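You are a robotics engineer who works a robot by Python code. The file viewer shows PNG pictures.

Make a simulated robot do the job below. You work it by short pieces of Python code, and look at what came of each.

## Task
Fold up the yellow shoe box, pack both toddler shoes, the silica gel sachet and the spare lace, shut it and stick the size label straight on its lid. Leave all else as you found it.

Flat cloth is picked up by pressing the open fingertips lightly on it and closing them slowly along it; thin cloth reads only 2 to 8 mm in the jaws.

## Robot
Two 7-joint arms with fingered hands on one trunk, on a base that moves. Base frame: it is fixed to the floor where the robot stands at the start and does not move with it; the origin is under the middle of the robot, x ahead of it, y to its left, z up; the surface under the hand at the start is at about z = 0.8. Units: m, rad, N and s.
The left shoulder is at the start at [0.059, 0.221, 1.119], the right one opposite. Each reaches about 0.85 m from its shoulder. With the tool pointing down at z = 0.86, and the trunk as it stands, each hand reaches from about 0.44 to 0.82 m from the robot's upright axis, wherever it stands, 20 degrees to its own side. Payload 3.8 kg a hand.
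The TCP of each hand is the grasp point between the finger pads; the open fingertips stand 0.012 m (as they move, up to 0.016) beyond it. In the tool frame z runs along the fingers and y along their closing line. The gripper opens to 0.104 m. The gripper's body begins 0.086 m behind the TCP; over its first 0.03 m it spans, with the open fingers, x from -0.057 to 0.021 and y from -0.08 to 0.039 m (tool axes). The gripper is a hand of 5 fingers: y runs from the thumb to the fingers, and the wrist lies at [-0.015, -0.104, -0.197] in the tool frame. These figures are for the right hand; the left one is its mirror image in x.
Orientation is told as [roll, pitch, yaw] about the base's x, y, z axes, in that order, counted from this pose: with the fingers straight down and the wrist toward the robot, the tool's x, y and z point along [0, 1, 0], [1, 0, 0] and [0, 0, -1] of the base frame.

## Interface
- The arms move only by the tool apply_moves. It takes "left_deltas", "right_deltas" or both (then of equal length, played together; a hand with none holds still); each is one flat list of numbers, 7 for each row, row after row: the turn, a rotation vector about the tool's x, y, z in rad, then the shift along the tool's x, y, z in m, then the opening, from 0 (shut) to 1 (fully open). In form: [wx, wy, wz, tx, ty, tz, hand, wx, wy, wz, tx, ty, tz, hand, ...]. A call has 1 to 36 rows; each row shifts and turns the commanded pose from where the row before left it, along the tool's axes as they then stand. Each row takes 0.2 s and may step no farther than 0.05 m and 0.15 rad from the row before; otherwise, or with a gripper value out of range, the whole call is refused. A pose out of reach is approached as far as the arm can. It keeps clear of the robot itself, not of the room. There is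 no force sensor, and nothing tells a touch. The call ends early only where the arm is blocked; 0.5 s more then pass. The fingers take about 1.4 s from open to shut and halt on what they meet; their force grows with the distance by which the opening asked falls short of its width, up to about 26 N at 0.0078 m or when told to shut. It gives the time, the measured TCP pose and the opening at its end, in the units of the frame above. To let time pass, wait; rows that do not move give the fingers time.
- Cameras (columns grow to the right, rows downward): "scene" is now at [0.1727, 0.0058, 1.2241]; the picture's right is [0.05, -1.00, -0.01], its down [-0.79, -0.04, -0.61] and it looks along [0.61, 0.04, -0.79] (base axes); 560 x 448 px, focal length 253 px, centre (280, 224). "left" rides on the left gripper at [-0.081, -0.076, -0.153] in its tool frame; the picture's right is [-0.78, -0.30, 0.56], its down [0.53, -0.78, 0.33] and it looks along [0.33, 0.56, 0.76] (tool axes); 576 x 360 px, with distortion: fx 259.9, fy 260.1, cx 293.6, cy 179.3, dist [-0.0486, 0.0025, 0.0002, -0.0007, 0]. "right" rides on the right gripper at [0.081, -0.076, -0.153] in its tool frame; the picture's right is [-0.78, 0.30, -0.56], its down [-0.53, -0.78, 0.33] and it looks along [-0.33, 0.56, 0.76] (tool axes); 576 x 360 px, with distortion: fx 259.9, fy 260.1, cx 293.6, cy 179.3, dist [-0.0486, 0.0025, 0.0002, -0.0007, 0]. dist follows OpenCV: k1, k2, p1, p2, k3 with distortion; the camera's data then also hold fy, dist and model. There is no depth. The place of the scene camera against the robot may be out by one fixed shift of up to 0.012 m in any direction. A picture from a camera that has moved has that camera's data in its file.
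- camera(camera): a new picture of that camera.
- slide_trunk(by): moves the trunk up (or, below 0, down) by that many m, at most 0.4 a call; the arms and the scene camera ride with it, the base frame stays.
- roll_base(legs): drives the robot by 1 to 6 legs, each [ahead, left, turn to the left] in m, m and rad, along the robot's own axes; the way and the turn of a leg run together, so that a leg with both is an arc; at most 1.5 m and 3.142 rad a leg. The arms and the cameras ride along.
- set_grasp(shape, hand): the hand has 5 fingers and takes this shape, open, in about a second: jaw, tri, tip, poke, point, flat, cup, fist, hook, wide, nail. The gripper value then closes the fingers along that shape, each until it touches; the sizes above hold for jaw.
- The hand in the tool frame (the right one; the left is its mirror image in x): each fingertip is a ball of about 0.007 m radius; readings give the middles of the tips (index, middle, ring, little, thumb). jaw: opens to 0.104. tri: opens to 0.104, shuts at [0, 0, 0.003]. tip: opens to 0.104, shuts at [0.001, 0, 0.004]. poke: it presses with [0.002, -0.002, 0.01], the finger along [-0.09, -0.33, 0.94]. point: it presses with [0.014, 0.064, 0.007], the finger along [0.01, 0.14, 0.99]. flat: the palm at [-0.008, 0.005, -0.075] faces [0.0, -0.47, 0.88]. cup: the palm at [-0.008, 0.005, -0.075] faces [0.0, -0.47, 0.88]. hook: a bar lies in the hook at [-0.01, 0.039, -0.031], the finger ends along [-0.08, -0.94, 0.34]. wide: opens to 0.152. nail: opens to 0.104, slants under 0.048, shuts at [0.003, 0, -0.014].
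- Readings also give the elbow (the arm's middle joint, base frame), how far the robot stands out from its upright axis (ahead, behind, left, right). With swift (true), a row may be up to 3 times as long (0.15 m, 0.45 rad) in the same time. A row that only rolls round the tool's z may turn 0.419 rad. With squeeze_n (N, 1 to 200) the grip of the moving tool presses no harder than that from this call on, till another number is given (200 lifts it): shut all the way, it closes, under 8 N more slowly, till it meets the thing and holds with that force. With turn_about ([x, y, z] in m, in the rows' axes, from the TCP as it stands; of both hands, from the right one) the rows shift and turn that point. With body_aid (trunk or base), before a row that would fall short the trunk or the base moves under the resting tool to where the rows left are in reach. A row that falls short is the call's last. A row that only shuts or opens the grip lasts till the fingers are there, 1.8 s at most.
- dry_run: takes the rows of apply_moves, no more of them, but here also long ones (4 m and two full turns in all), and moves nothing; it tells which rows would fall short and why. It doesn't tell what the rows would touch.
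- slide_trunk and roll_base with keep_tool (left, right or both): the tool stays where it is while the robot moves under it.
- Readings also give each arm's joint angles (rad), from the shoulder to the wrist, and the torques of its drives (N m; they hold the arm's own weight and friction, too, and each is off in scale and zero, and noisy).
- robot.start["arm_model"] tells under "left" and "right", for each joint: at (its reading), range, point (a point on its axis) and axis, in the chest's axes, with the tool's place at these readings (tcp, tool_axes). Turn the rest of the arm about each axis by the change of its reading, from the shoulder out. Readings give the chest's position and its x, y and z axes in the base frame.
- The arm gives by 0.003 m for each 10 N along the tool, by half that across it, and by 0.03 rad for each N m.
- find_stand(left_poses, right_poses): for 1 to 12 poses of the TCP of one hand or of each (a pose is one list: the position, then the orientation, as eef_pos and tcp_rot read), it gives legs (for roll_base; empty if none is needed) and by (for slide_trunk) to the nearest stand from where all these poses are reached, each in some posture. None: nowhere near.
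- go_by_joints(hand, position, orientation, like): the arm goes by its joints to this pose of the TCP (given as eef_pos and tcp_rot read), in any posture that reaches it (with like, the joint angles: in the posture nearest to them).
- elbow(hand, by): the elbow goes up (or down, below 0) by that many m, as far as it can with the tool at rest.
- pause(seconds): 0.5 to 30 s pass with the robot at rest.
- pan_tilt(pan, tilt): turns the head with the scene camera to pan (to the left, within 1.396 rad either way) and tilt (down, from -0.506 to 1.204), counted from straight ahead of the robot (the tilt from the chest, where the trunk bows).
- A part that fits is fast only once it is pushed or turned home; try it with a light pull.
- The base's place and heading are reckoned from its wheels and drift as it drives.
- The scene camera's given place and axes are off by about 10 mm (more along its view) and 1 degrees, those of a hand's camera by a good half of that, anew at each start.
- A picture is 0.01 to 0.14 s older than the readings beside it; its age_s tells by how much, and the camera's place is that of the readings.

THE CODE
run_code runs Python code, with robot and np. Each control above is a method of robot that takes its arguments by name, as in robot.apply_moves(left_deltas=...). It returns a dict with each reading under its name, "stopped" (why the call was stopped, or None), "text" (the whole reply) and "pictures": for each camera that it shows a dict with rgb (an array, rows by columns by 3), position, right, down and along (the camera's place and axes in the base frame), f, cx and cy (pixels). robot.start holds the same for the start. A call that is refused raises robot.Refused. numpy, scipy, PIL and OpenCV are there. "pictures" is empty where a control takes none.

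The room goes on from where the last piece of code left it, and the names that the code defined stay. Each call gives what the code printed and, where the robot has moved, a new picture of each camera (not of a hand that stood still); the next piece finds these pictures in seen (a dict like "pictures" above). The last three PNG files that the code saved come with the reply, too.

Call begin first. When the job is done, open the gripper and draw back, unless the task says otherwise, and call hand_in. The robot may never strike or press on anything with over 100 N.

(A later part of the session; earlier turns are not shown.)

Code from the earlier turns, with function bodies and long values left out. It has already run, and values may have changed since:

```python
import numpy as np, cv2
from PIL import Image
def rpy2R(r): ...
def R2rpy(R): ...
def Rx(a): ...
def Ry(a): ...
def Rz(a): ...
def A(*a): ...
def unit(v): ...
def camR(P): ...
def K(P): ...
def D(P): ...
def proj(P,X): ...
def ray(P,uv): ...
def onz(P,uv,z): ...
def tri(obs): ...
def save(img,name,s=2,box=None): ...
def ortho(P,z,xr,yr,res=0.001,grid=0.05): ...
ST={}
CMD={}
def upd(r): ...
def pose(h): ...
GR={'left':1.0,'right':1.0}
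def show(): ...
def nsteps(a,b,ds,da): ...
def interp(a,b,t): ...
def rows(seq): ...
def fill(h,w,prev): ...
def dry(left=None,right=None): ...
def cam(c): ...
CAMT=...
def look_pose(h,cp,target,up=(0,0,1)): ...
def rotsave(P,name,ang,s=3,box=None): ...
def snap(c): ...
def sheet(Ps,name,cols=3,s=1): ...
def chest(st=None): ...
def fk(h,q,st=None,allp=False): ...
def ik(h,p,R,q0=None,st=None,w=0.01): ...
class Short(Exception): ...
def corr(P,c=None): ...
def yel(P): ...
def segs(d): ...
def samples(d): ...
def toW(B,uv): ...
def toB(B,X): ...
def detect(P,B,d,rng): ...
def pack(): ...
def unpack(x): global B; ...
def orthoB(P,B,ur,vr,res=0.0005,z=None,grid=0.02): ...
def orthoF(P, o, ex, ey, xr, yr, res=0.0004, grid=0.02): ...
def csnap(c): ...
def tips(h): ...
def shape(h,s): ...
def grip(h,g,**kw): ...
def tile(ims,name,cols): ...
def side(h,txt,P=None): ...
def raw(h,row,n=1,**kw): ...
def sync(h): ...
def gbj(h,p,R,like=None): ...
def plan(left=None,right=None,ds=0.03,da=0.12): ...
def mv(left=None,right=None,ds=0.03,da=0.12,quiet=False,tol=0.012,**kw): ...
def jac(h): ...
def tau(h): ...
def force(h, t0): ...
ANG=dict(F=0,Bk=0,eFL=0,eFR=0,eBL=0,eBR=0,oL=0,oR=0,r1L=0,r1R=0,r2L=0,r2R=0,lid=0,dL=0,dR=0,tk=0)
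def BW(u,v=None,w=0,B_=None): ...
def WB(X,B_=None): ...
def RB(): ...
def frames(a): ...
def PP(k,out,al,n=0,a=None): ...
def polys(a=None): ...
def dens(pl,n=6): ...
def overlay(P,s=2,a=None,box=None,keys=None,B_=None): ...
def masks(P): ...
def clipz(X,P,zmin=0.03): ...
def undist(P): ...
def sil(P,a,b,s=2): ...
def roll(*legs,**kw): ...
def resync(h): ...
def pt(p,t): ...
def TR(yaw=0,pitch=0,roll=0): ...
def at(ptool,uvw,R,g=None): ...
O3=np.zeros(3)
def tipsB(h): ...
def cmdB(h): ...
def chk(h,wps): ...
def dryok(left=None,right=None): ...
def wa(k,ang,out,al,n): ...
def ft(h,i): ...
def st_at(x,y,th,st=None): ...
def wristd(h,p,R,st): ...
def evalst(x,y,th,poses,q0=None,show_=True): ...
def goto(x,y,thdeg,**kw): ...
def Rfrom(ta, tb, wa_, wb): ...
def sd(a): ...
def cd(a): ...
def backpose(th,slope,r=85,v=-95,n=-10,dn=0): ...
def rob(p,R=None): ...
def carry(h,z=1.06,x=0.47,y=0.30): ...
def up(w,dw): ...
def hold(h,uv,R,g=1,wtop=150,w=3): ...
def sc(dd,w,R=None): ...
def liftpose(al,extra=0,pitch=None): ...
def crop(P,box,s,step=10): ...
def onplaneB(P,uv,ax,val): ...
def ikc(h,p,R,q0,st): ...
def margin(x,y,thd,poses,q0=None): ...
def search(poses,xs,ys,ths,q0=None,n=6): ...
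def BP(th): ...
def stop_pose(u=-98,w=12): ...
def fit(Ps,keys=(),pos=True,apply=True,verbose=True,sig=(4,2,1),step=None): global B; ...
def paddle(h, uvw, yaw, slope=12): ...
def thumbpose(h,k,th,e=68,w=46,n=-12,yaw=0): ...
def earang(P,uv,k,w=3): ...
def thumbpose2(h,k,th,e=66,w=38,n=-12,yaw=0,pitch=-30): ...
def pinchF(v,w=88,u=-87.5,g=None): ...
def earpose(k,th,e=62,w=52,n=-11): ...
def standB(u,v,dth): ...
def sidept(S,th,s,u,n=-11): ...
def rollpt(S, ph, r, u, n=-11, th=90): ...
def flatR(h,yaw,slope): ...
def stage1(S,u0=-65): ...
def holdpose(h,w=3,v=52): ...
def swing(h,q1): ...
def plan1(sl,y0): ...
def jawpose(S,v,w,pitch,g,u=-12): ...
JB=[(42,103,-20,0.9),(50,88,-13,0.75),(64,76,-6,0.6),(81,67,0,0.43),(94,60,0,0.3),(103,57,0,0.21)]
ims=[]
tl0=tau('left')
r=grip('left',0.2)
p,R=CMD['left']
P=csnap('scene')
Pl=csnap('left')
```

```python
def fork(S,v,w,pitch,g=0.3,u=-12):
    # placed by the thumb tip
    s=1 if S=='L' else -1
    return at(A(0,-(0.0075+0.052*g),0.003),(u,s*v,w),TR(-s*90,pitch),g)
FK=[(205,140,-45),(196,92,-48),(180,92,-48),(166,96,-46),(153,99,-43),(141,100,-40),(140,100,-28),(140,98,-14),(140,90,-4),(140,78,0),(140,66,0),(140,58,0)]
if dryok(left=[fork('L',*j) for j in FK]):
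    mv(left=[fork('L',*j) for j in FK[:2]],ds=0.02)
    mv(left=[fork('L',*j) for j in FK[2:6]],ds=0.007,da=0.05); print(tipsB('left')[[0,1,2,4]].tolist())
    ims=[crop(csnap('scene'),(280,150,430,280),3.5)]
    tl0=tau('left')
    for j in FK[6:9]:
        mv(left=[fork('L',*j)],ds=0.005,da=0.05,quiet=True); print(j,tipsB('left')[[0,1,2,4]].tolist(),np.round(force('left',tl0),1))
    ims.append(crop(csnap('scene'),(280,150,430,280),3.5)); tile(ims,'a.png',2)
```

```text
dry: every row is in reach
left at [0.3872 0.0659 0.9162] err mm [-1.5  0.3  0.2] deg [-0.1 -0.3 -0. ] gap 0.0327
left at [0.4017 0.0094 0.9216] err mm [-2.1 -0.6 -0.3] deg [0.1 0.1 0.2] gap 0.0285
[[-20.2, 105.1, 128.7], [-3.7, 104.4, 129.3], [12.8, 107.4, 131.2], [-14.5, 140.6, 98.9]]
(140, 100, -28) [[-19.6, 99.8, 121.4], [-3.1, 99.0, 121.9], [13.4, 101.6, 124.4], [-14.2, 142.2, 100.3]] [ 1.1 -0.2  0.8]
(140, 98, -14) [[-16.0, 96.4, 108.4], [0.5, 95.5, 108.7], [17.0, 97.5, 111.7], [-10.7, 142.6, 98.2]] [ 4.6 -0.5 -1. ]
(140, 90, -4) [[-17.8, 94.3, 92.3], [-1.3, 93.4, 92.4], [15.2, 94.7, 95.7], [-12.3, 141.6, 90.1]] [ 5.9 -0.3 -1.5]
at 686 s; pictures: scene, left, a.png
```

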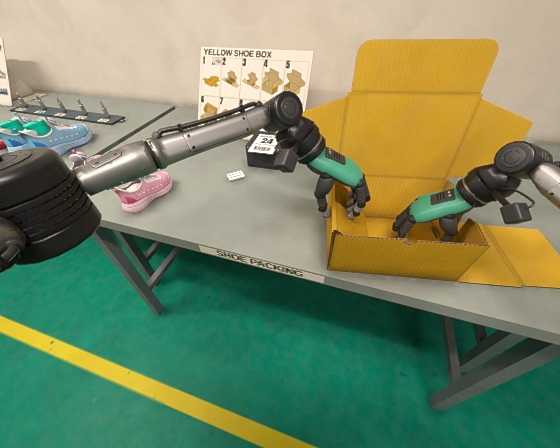

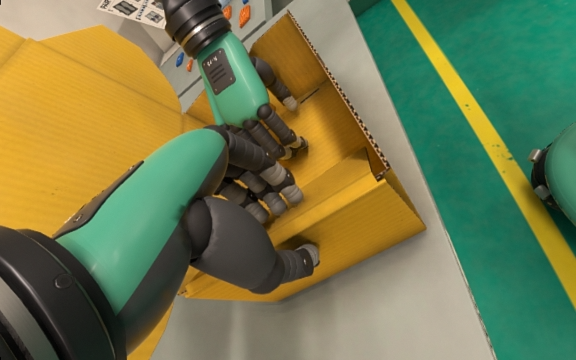

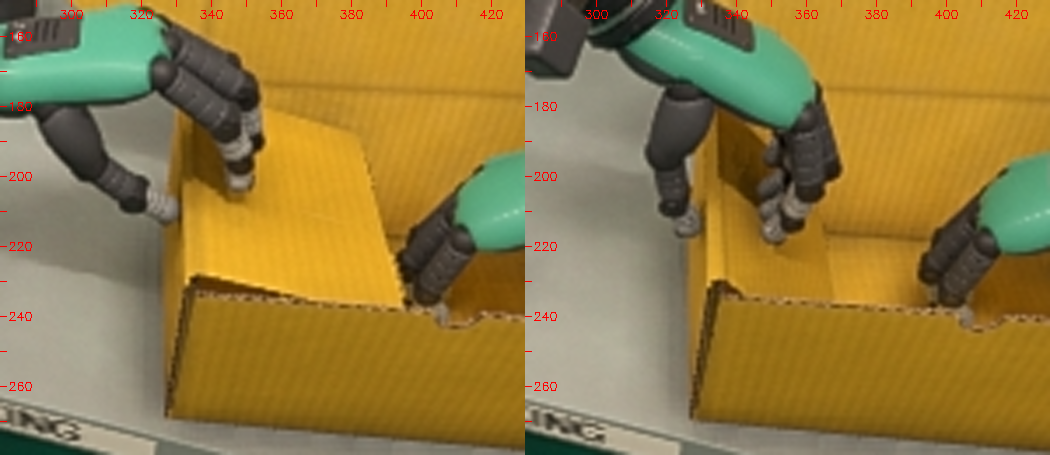

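```python
ims=[]
def rview(): return crop(csnap('right'),(250,10,450,140),3)
for j in FK[9:]:
    mv(left=[fork('L',*j)],ds=0.005,da=0.05,quiet=True); print(j,tipsB('left')[[0,1,2,4]].tolist(),np.round(force('left',tl0),1))
ims.append(rview())
grip('left',0,squeeze_n=200); upd(robot.pause(seconds=0.6)); print(tipsB('left')[[0,1,2,4]].tolist(),ST['left_finger_gap'],np.round(force('left',tl0),1)); ims.append(rview())
tile(ims,'a.png',2)
```

```text
(140, 78, 0) [[-17.7, 94.2, 79.1], [-0.4, 93.9, 79.9], [15.3, 94.3, 82.6], [-11.6, 140.9, 79.9]] [ 6.  -0.8 -3.1]
(140, 66, 0) [[-17.5, 93.2, 65.1], [-2.1, 93.5, 65.9], [15.1, 94.0, 69.8], [-12.1, 140.4, 67.1]] [ 6.  -0.1 -3.7]
(140, 58, 0) [[-17.5, 93.4, 58.0], [-1.0, 94.3, 57.5], [14.7, 93.6, 61.2], [-12.5, 140.0, 58.5]] [ 5.6 -0.4 -3.4]
[[-18.9, 104.3, 54.5], [-1.3, 104.4, 54.8], [14.8, 104.5, 58.2], [-12.3, 133.6, 55.7]] 0.0189 [ 6.6 -6.3  0.5]
at 690 s; pictures: scene, left, a.png
```

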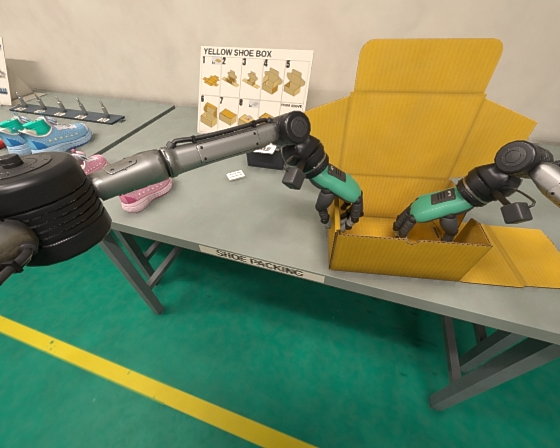

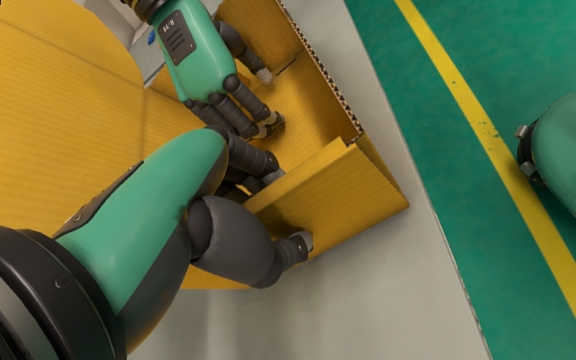

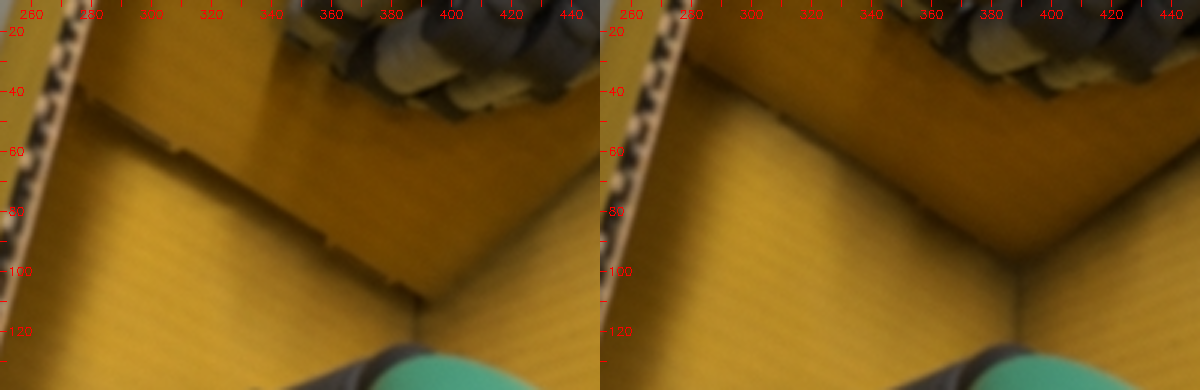

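```python
def shiftB(h,du=0,dv=0,dw=0,**kw):
    p,R=CMD[h]; return mv(**{h:[(p+RB()@A(du,dv,dw)/1000,R)]},**kw)
shiftB('left',dv=5,ds=0.003,quiet=True); print(tipsB('left')[[0,1,2,4]].tolist(),ST['left_finger_gap'],np.round(force('left',tl0),1)); ims=[rview()]
grip('left',0.21); print(tipsB('left')[[0,1,2,4]].tolist(),ST['left_finger_gap'],np.round(force('left',tl0),1)); ims.append(rview())
grip('left',0); upd(robot.pause(seconds=0.6)); print(tipsB('left')[[0,1,2,4]].tolist(),ST['left_finger_gap'],np.round(force('left',tl0),1)); ims.append(rview())
tile(ims,'a.png',2)
```

```text
[[-20.2, 108.7, 59.2], [-1.7, 107.3, 58.9], [14.4, 107.4, 62.9], [-13.5, 134.5, 61.0]] 0.0167 [ 6.2 -1.9  5. ]
[[-18.5, 109.7, 58.5], [-1.1, 108.5, 58.3], [14.9, 109.3, 61.5], [-13.3, 136.8, 59.0]] 0.0202 [ 7.7 -3.7 -3.3]
[[-17.1, 116.3, 57.2], [-0.2, 115.0, 57.3], [16.3, 114.7, 61.0], [-11.6, 134.2, 57.8]] 0.0137 [ 7.1 -5.9 -1. ]
at 695 s; pictures: scene, left, a.png
```

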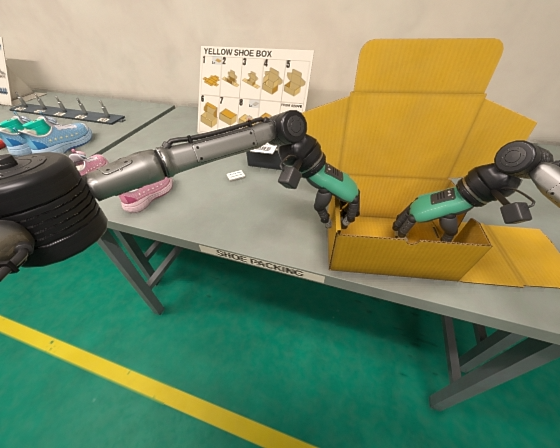

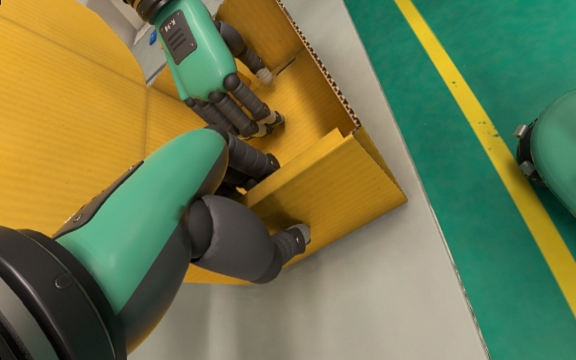

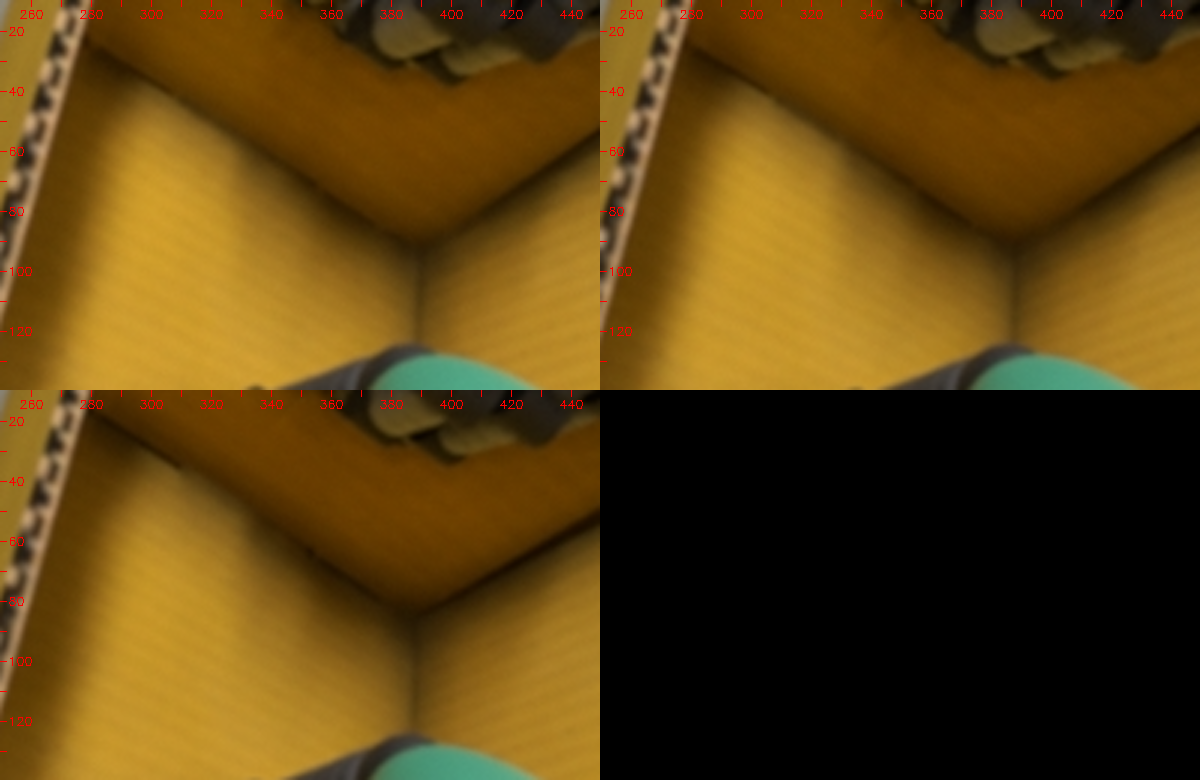

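```python
shiftB('left',dv=1.5,dw=-4,ds=0.002,quiet=True); print(tipsB('left')[[0,1,2,4]].tolist(),np.round(force('left',tl0),1))
shiftB('left',dw=3,ds=0.002,quiet=True)
grip('left',0.25); ims=[rview()]
grip('left',0.5); upd(robot.pause(seconds=1)); ims.append(rview())
shiftB('left',dw=110,ds=0.02); upd(robot.pause(seconds=1)); ims.append(rview())
ANG.update(oL=90,r1L=90,r2L=90); P=csnap('scene'); fit([P],['Bk']); Pl=csnap('left')
tile(ims,'a.png',3); tile([overlay(P,4,box=(280,140,430,280))[:560,:600],overlay(Pl,2,box=(200,60,500,340))[:560,:600]],'b.png',2)
```

```text
[[-17.2, 116.4, 56.9], [0.5, 115.5, 57.5], [16.2, 114.7, 60.8], [-11.7, 134.3, 57.5]] [ 6.9 -5.8 -5.1]
left at [0.4046 0.0095 0.975 ] err mm [0.3 1.2 0.2] deg [ 0.1 -0.3  0.2] gap 0.0522
fit 9517 -> 9153 B [ 0.4485 -0.1049] 15.34 {'F': 87.0, 'Bk': 87.9, 'eFL': 86.0, 'eFR': 87.0, 'eBL': 88.0, 'eBR': 87.0, 'oL': 90.0, 'r1L': 90.0, 'r2L': 90.0, 'lid': -3.6}
at 703 s; pictures: scene, left, a.png, b.png
```

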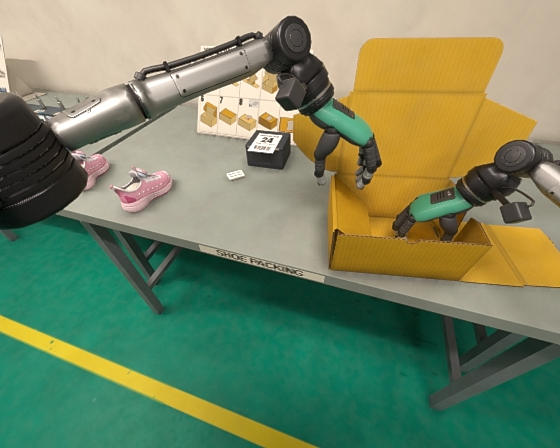

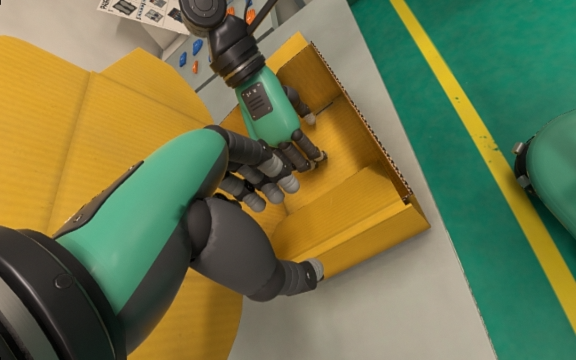

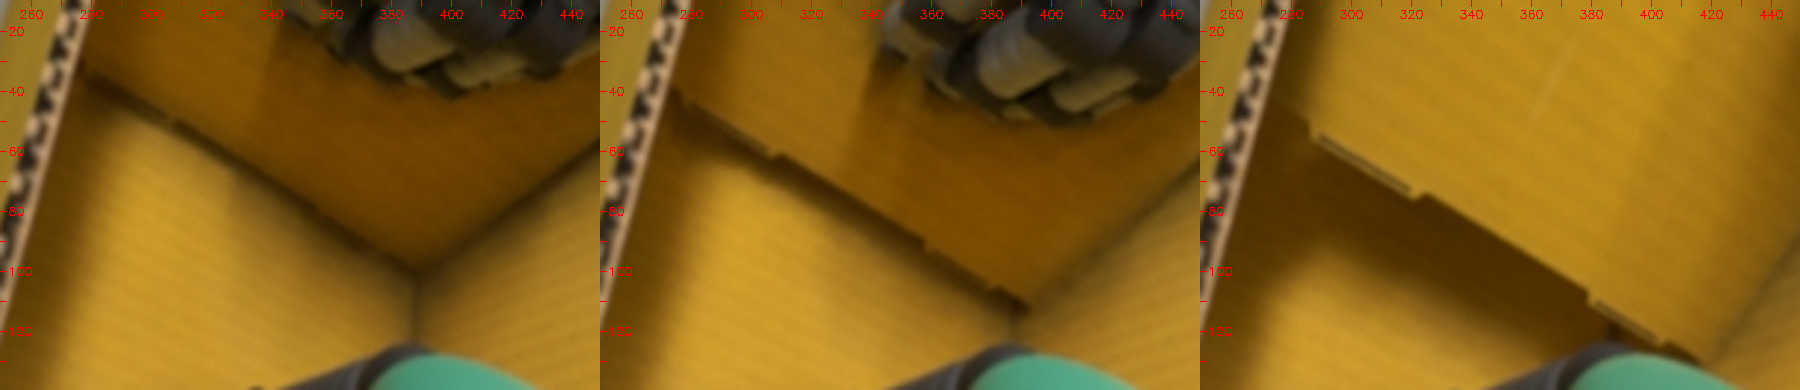

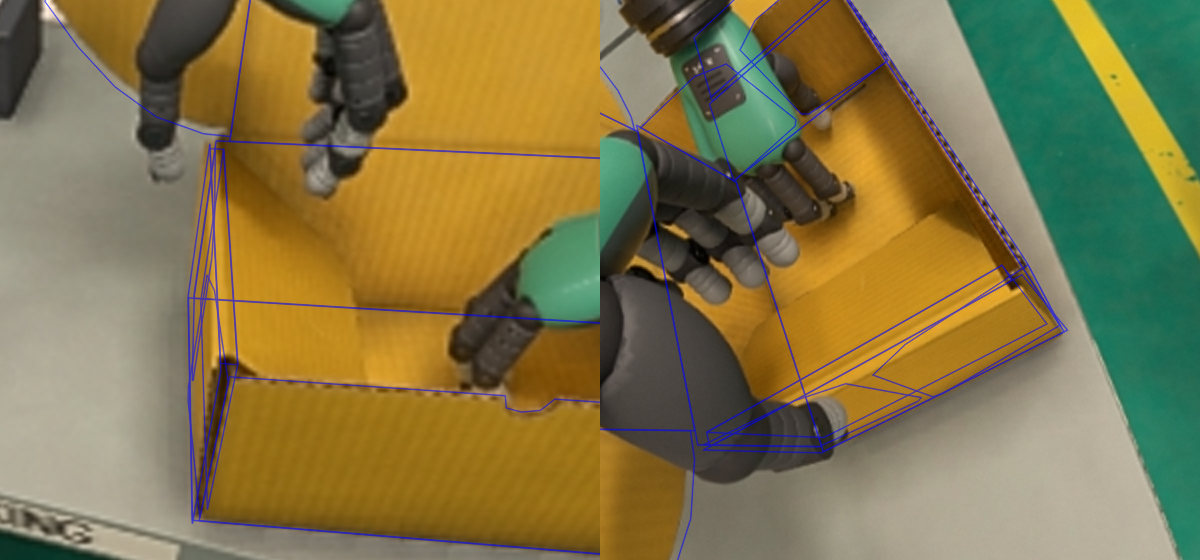

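```python
Rv=TR(-70,-15)
cp=BW(-165,135,175); pv=cp-Rv@CAMT['left'][0]; print(WB(pv), RB().T@Rv@CAMT['left'][1][:,2])
Rv=TR(-45,-20); cp=BW(-200,110,190); pv=cp-Rv@CAMT['left'][0]; print(WB(pv), RB().T@Rv@CAMT['left'][1][:,2])
Rv=TR(-35,-35); cp=BW(-215,105,215); pv=cp-Rv@CAMT['left'][0]; print(WB(pv), RB().T@Rv@CAMT['left'][1][:,2])
Rv=TR(0,-25); cp=BW(-190,122,175); pv=cp-Rv@CAMT['left'][0]; print(WB(pv), RB().T@Rv@CAMT['left'][1][:,2], WB(pv+Rv@A(0,-0.06,0.01)))
W=[at(O3,(-60,215,170),TR(-30,-10),0.5),(pv,Rv,0.5)]
dryok(left=W)
```

```text
[-49.10394438  56.91492588  48.02376013] [ 0.56581969 -0.57451759 -0.59154052]
[-54.44107438  80.68942921  73.35682784] [ 0.79009074 -0.31604636 -0.52537024]
[-45.28429392  86.51145444 134.33468657] [ 0.92252173 -0.23675302 -0.30503154]
[-56.65300189 204.2         69.57762052] [ 0.82496973  0.3352     -0.45520157] [-106.8052865   204.2          35.15744695]
dry: every row is in reach
at 703 s; pictures: scene
```

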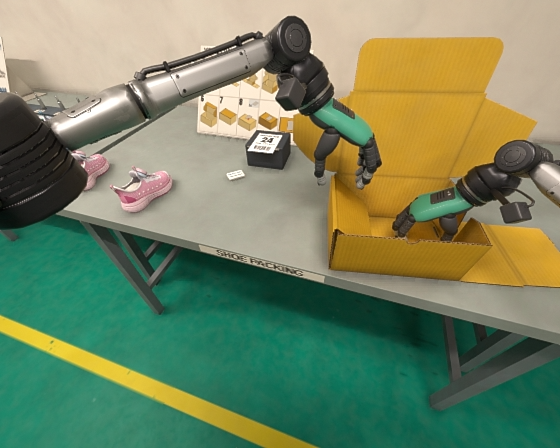

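```python
Rv=TR(0,-25); cp=BW(-185,122,165); pv=cp-Rv@CAMT['left'][0]
mv(left=[at(O3,(-12,190,175),TR(-80,0),0.5),at(O3,(-60,215,170),TR(-30,-10),0.5),(pv+A(0,0,0.06),Rv),(pv,Rv,0.5)])
Pl=csnap('left')
im=orthoF(Pl,BW(-83.5,0,0),-RB()[:,1],A(0,0,-1),(-0.15,-0.07),(-0.135,-0.075),res=0.0001,grid=0.005)
save(im,'a.png',1)
```

```text
left at [0.3436 0.0758 0.866 ] err mm [-1.1 -2.5  1.6] deg [ 0.  -0.3  0.1] gap 0.0519
at 707 s; pictures: scene, left, a.png
```

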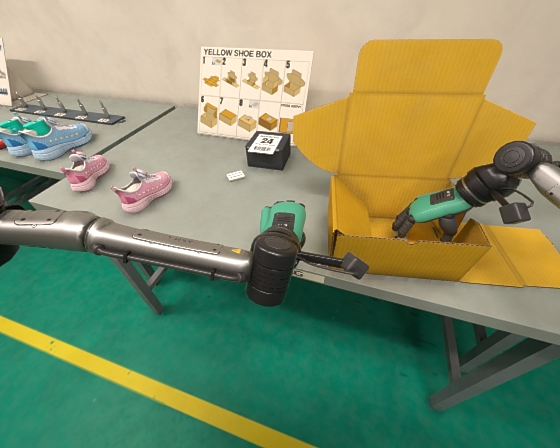

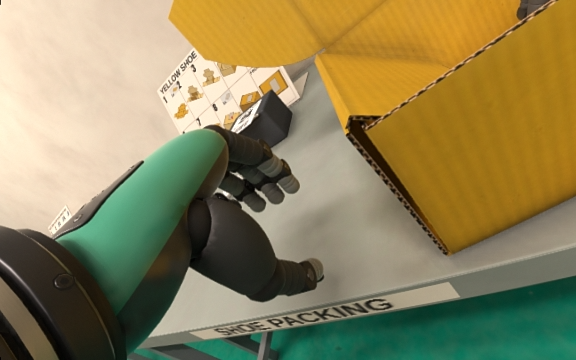

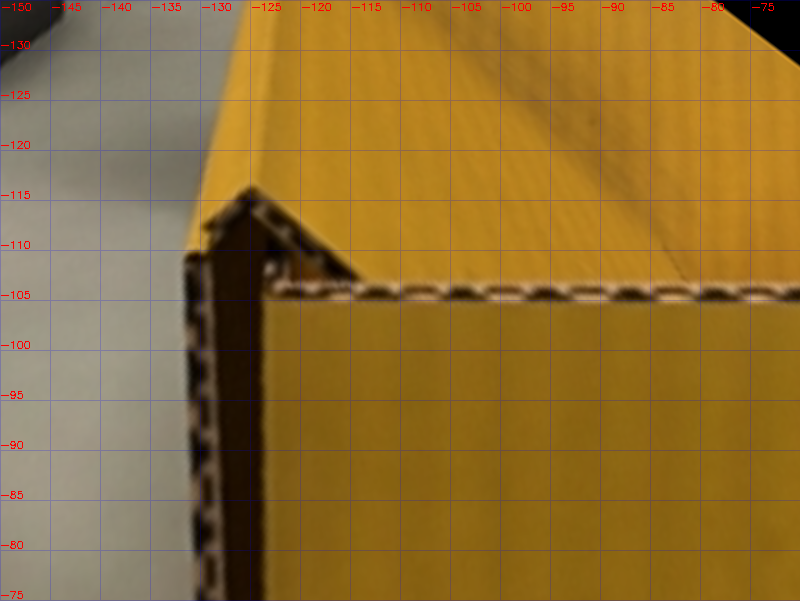

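```python
mv(left=[(pv+A(0,0,0.09),Rv),at(O3,(-40,200,175),TR(-50,0),0.4),fork('L',140,150,0,0.4)],ds=0.025)
grip('left',0.13); print(ST['left_fingertips'])
mv(left=[fork('L',139.5,132,0,0.13)]); tl0=tau('left'); ims=[]
for w in(122,116,110,104,96,86,72,58):
    mv(left=[fork('L',139,w,0,0.13)],ds=0.004,quiet=True); F=force('left',tl0); print(w,tipsB('left')[[0,1,4]].tolist(),np.round(F,1))
    if F[2]<-30: break
Pl=csnap('left'); tile([rview(),crop(Pl,(250,100,450,230),3)],'a.png',2)
```

```text
left at [0.4089 0.0025 0.9561] err mm [ 1.5  2.9 -1.7] deg [-0.2 -0.1 -0.3] gap 0.0421
[[-0.0061, 0.0101, 0.0045], [0.0112, 0.0128, 0.0027], [0.0273, 0.0135, 0.0002], [0.0417, 0.0162, -0.0119], [-0.0008, -0.0118, 0.0015]]
left at [0.4031 0.0128 0.9379] err mm [-0.7  0.1 -1.9] deg [ 0.  -0.1 -0.1] gap 0.0151
122 [[-19.2, 111.4, 122.8], [-1.3, 111.1, 121.9], [-12.0, 139.3, 123.1]] [-1.5  1.2 -0. ]
116 [[-18.1, 110.2, 115.9], [-0.2, 110.0, 115.0], [-10.9, 138.2, 116.2]] [-0.2 -0.3 -1.1]
110 [[-20.6, 108.2, 112.1], [-2.7, 108.0, 111.2], [-13.5, 136.2, 112.2]] [-2.1  1.5 -2.9]
104 [[-19.6, 108.8, 104.7], [-1.3, 109.9, 105.6], [-13.0, 138.3, 106.7]] [-1.9  2.7 -3.7]
96 [[-21.7, 109.0, 99.3], [-4.0, 109.2, 98.4], [-14.8, 137.4, 99.0]] [-0.5  2.4 -4.1]
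86 [[-20.4, 110.7, 86.2], [-2.8, 109.5, 86.8], [-13.6, 137.7, 87.5]] [-1.7  2.6 -2. ]
72 [[-18.6, 110.8, 71.3], [-1.0, 109.6, 72.0], [-11.8, 137.8, 72.7]] [-3.2  2.4 -0.8]
58 [[-17.4, 111.2, 57.7], [0.1, 111.7, 59.2], [-11.3, 139.8, 58.9]] [-2.6  1.8 -0.4]
at 721 s; pictures: scene, left, a.png
```

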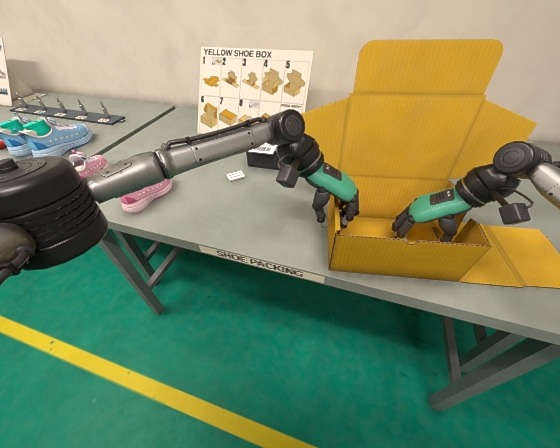

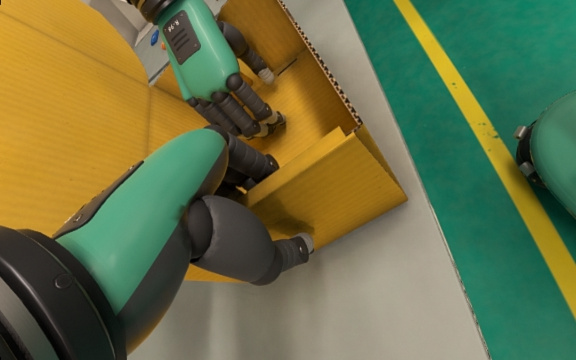

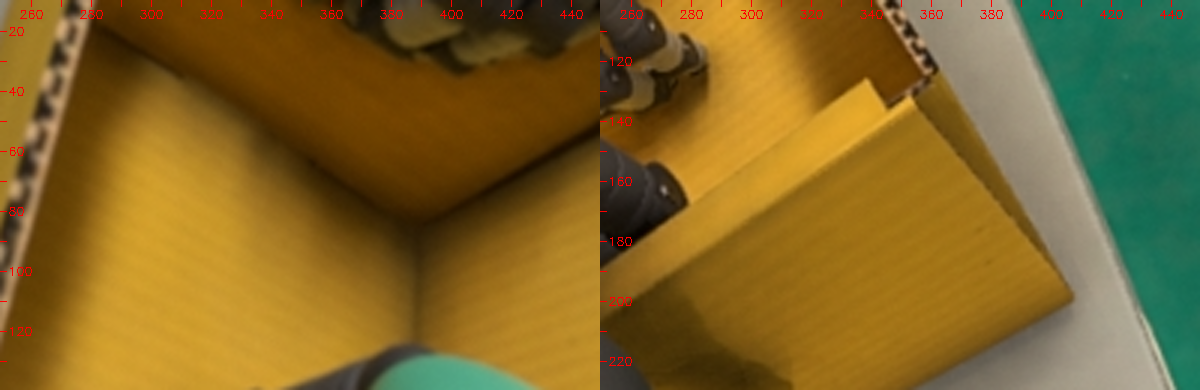

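```python
grip('left',0.5); upd(robot.pause(seconds=1)); ims=[rview()]
shiftB('left',dw=100,ds=0.02); upd(robot.pause(seconds=2)); ims.append(rview()); tile(ims,'a.png',2)
```

```text
left at [0.4026 0.0101 0.9632] err mm [-1.3 -2.1 -2.6] deg [0.1 0.  0.1] gap 0.0524
at 727 s; pictures: scene, left, a.png
```

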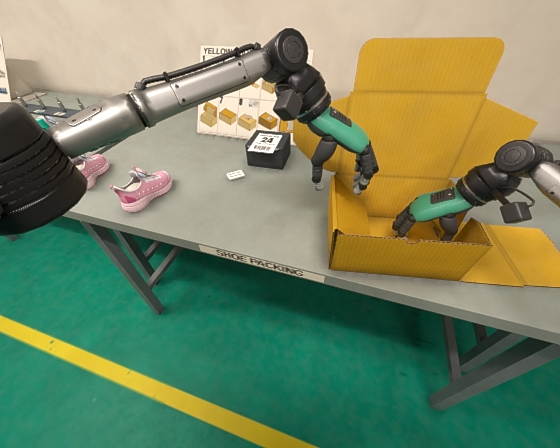

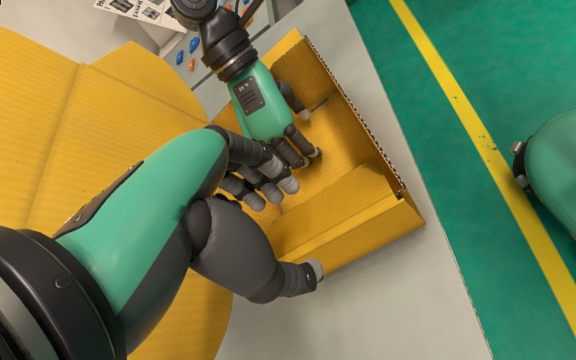

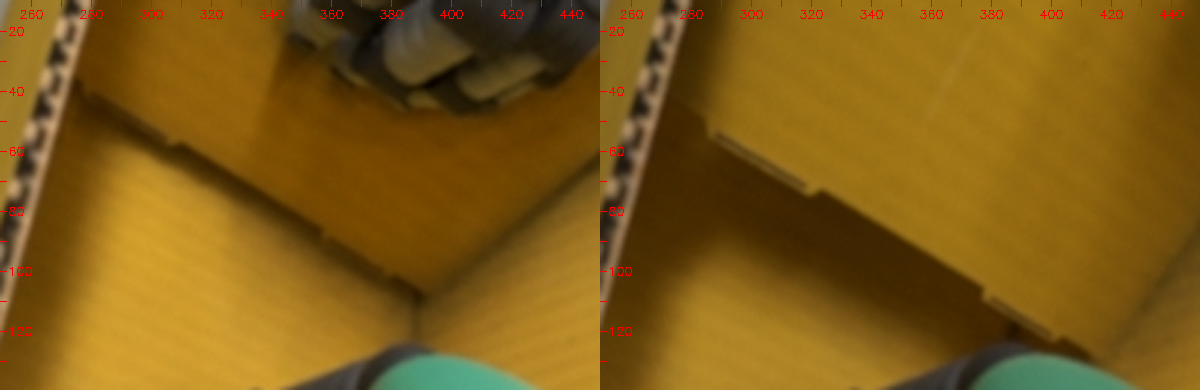

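```python
Pr=csnap('right'); P=csnap('scene'); fit([P],['Bk'])
for uv in[(310,36),(353,63),(389,83),(280,18)]: print(uv,np.round(onplaneB(Pr,uv,2,0),1),np.round(onplaneB(Pr,uv,2,3),1))
print(np.round(proj(Pr,BW(np.array([(-63,120,0),(-28,120,0),(28,120,0),(63,120,0),(86,120,0),(-28,125,0)]))),1))
# back crease and right slots as a check of the frame
print(np.round(onplaneB(Pr,(388,110),2,0),1))
save(overlay(Pr,2,keys=['base']),'a.png',1)
```

```text
fit 8966 -> 8958 B [ 0.4484 -0.1058] 15.47 {'F': 87.0, 'Bk': 87.9, 'eFL': 86.0, 'eFR': 87.0, 'eBL': 88.0, 'eBR': 87.0, 'oL': 90.0, 'r1L': 90.0, 'r2L': 90.0, 'lid': -3.6}
(310, 36) [-25.5 114.7   0. ] [-26.8 111.    3. ]
(353, 63) [ 30.9 116.    0. ] [ 28.6 112.3   3. ]
(389, 83) [ 87.1 121.7   0. ] [ 83.9 117.9   3. ]
(280, 18) [-59.3 113.4   0. ] [-60.  109.7   3. ]
[[277.8  10.9]
 [308.7  30.8]
 [351.3  58.9]
 [374.4  74.3]
 [388.3  83.7]
 [309.4  27.2]]
[87.6 83.7  0. ]
at 727 s; pictures: a.png
```

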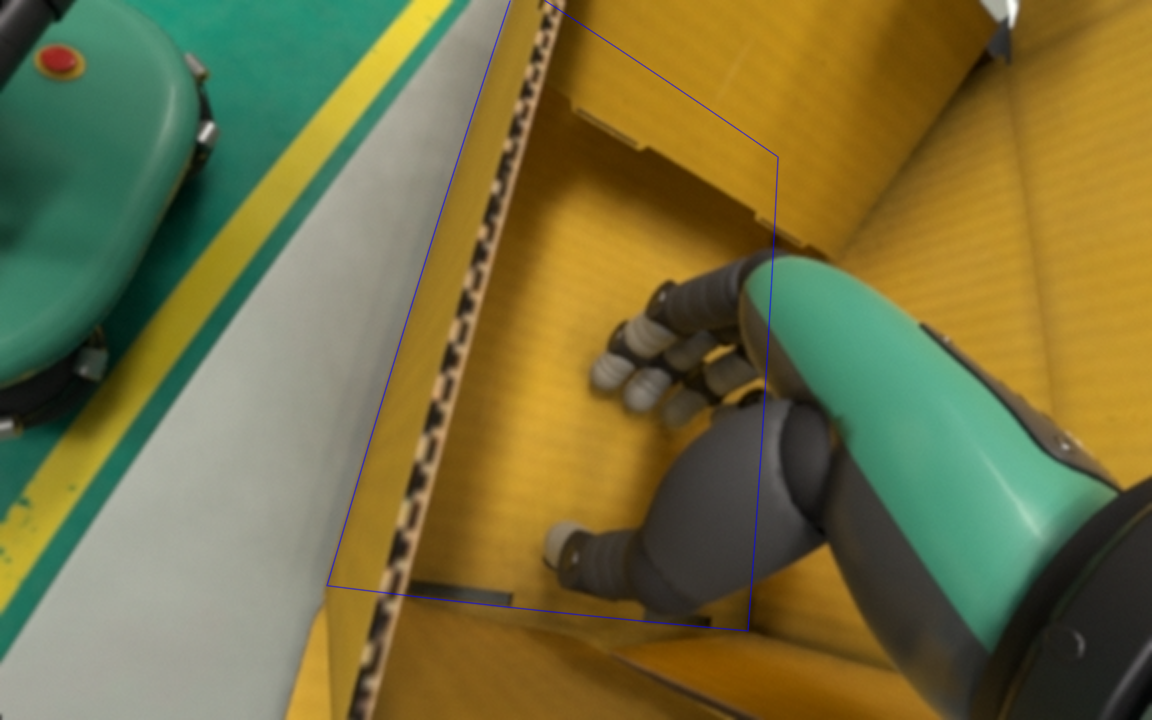

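```python
mv(left=[fork('L',140,150,0,0.4)]); grip('left',0.09); print(ST['left_fingertips'])
mv(left=[fork('L',138,132,0,0.09)]); tl0=tau('left')
mv(left=[fork('L',138,60,0,0.09)],ds=0.006); print(tipsB('left')[[0,1,4]].tolist(),np.round(force('left',tl0),1)); ims=[rview()]
tl0=tau('left')
for w in range(54,16,-3):
    mv(left=[fork('L',138,w,0,0.09)],ds=0.004,quiet=True,tol=0.02); F=force('left',tl0); print(w,tipsB('left')[[0,1,4]].tolist(),np.round(F,1))
    if F[2]<-18: break
ims.append(rview()); tile(ims,'a.png',2)
```

```text
left at [ 0.4058 -0.0031  0.958 ] err mm [-1.2 -1.8  0.2] deg [ 0.   0.1 -0.2] gap 0.0418
[[-0.006, 0.0075, 0.0022], [0.0115, 0.0116, 0.0033], [0.0264, 0.0128, 0.0004], [0.0431, 0.0151, -0.012], [-0.001, -0.0063, 0.0003]]
left at [0.4029 0.0127 0.9413] err mm [-0.4  0.4  1.5] deg [ 0.1  0.  -0.1] gap 0.0068
left at [0.4031 0.0108 0.8724] err mm [-0.2 -1.5  4.6] deg [-0.3 -0.4 -0.4] gap 0.0102
[[-18.9, 112.9, 63.2], [-2.1, 112.4, 63.3], [-12.6, 133.3, 64.8]] [-1.1  1.  -6.5]
54 [[-19.5, 111.9, 57.2], [-2.7, 111.4, 57.9], [-13.2, 132.2, 58.9]] [-0.1 -0.5 -0.7]
51 [[-18.1, 113.4, 55.2], [-3.0, 112.4, 54.4], [-13.4, 134.9, 56.8]] [-0.4  0.4  2.2]
48 [[-17.0, 113.6, 53.0], [-1.9, 112.6, 52.2], [-12.3, 135.2, 54.6]] [0.8 1.5 2.1]
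45 [[-19.9, 112.8, 46.6], [-2.3, 112.4, 46.6], [-12.5, 135.3, 47.1]] [-1.5  1.7  4.3]
42 [[-19.1, 113.5, 42.9], [-1.9, 111.9, 44.1], [-12.0, 133.3, 45.6]] [-0.6  1.3  2. ]
39 [[-19.8, 112.3, 37.9], [-2.8, 109.9, 40.0], [-13.6, 133.7, 39.3]] [-0.7  1.8  4.5]
36 [[-18.5, 114.1, 35.3], [-0.8, 112.7, 36.1], [-12.1, 134.4, 37.7]] [-0.4  1.9  2.8]
33 [[-17.4, 113.4, 34.8], [-1.0, 112.3, 34.1], [-12.4, 135.3, 36.3]] [-0.8  2.7  4. ]
30 [[-17.1, 113.8, 32.7], [-0.7, 112.6, 32.0], [-11.4, 134.5, 32.6]] [-0.5  1.9  2.7]
27 [[-18.7, 112.1, 30.6], [-1.6, 111.2, 30.1], [-12.8, 134.7, 31.6]] [-1.7  2.6  1.3]
24 [[-18.0, 112.7, 29.9], [-0.9, 111.9, 29.4], [-12.1, 135.3, 30.9]] [-1.2  2.8 -1.5]
21 [[-16.9, 111.2, 29.0], [0.2, 110.4, 28.7], [-10.3, 135.0, 30.9]] [ 0.2  1.3 -6.3]
18 [[-16.8, 111.2, 27.9], [0.3, 110.4, 27.6], [-10.2, 135.0, 29.8]] [-2.   1.2 -9.4]
at 741 s; pictures: scene, left, a.png
```

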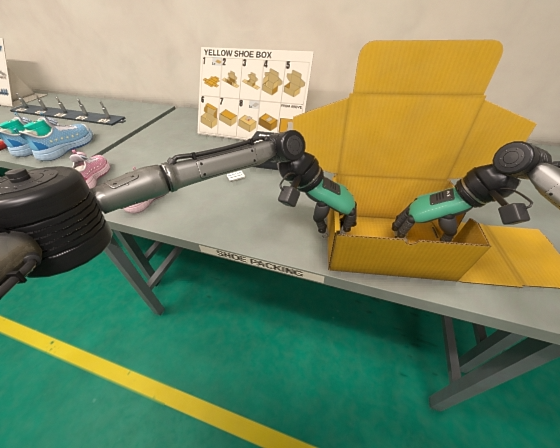

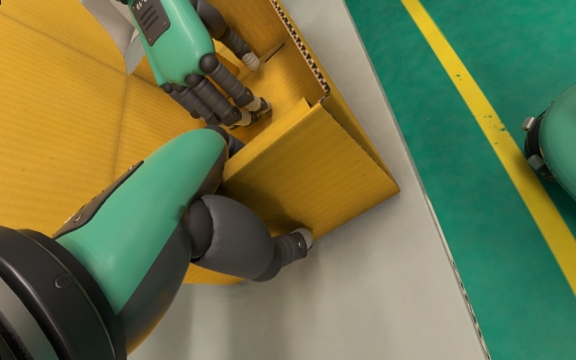

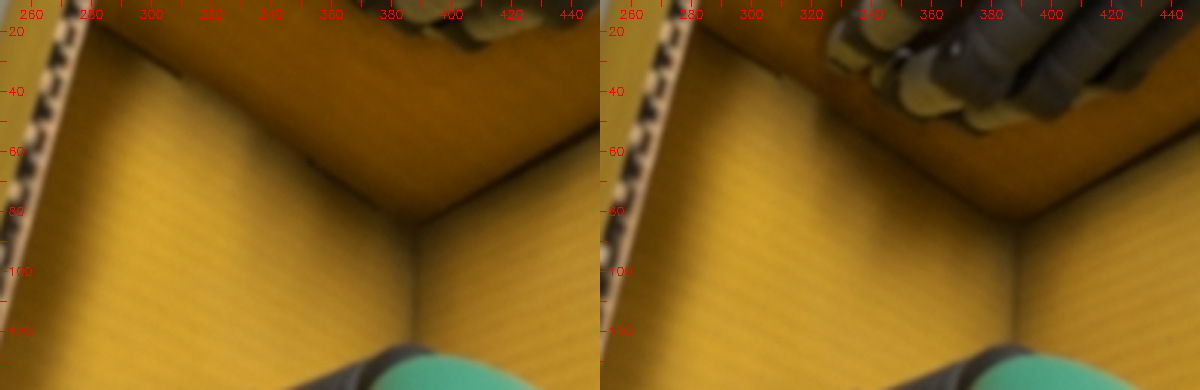

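```python
for w in(15,12):
    mv(left=[fork('L',138,w,0,0.09)],ds=0.004,quiet=True,tol=0.025); F=force('left',tl0); print(w,tipsB('left')[[0,1,4]].tolist(),np.round(F,1))
    if F[2]<-20: break
grip('left',0); upd(robot.pause(seconds=1)); print(tipsB('left')[[0,1,4]].tolist(),np.round(force('left',tl0),1)); ims=[rview(),crop(csnap('left'),(230,60,430,190),3)]
grip('left',0.35); upd(robot.pause(seconds=0.6)); print(tipsB('left')[[0,1,4]].tolist(),np.round(force('left',tl0),1)); ims.append(rview())
p,R=CMD['left']; mv(left=[(p+A(0,0,0.03),R)],ds=0.005,tol=0.025); upd(robot.pause(seconds=1)); ims.append(rview())
tile(ims,'a.png',2)
```

```text
15 [[-16.4, 110.8, 27.4], [0.7, 110.0, 27.2], [-10.8, 133.7, 28.4]] [ -2.5   0.7 -12.8]
12 [[-16.2, 111.5, 25.3], [0.9, 110.7, 25.0], [-10.5, 136.2, 25.6]] [ -3.1   0.9 -16.8]
[[-16.4, 114.6, 26.4], [1.6, 113.6, 26.4], [-10.4, 131.4, 26.7]] [ -1.2  -0.7 -16.6]
[[-17.2, 97.2, 24.9], [-0.1, 97.7, 25.9], [-11.5, 148.8, 26.6]] [ -3.1   1.2 -15.8]
left at [0.4022 0.0121 0.8516] err mm [-1.1 -0.2  1.8] deg [-0.1 -0.1  0.2] gap 0.0353
at 750 s; pictures: scene, left, a.png
```

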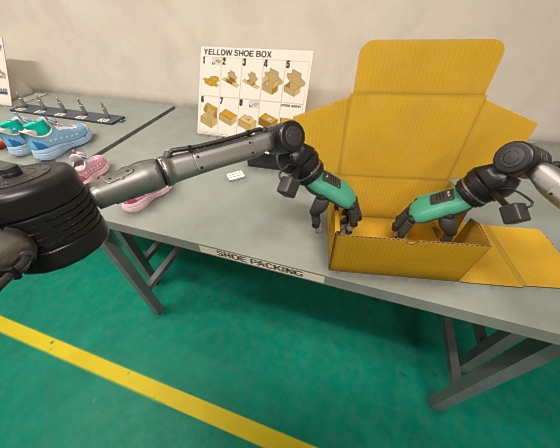

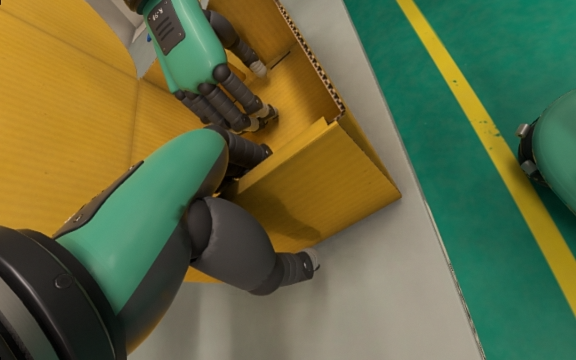

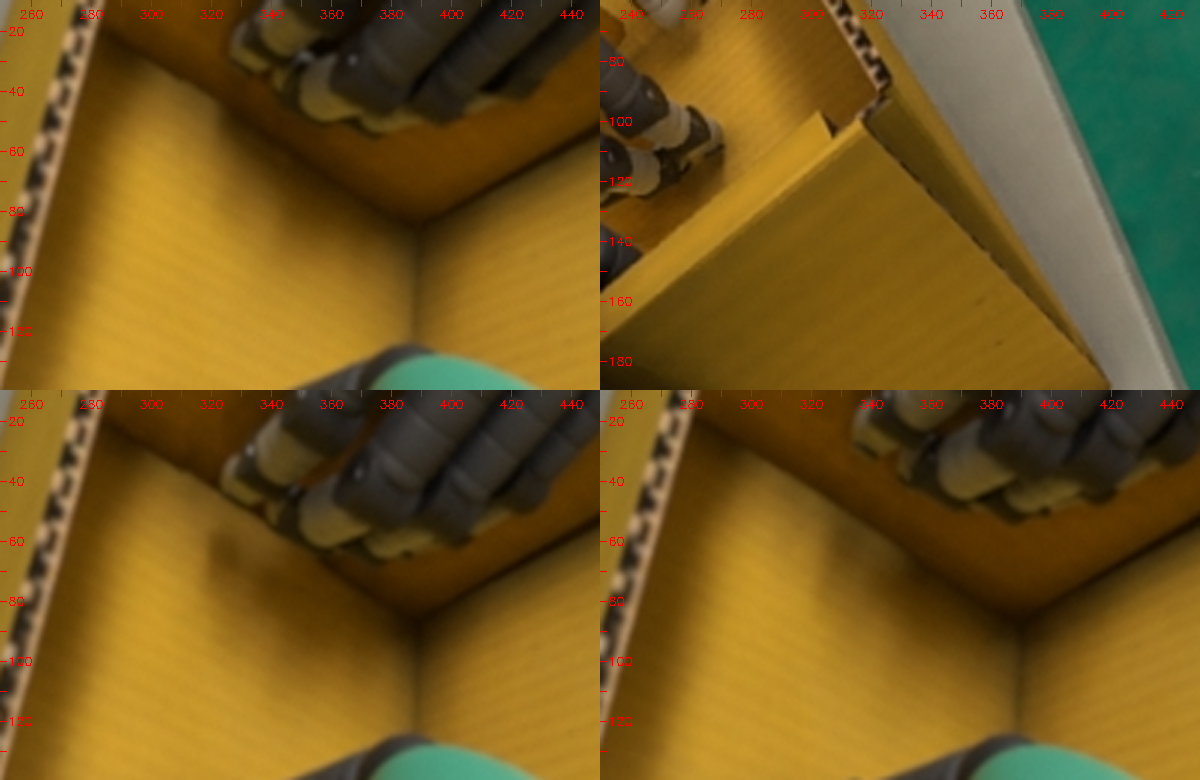

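```python
grip('left',0.5); shiftB('left',dw=115,ds=0.02); upd(robot.pause(seconds=2)); im1=crop(csnap('right'),(250,0,450,150),4)
Rv=TR(0,-25); cp=BW(-185,122,165); pv=cp-Rv@CAMT['left'][0]
mv(left=[at(O3,(-12,190,175),TR(-80,0),0.5),at(O3,(-60,215,170),TR(-30,-10),0.5),(pv+A(0,0,0.06),Rv),(pv,Rv,0.5)])
Pl=csnap('left')
im=orthoF(Pl,BW(-83.5,0,0),-RB()[:,1],A(0,0,-1),(-0.15,-0.09),(-0.135,-0.075),res=0.0001,grid=0.005)
Image.fromarray(np.hstack([im1[:600],im[:600]])).save('a.png')
```

```text
left at [0.4019 0.013  0.9646] err mm [-1.4  0.7 -0.2] deg [-0.1 -0.2  0.2] gap 0.0504
left at [0.3427 0.075  0.864 ] err mm [-1.5 -2.3 -0.4] deg [ 0.  -0.3 -0. ] gap 0.0502
at 758 s; pictures: scene, left, a.png
```

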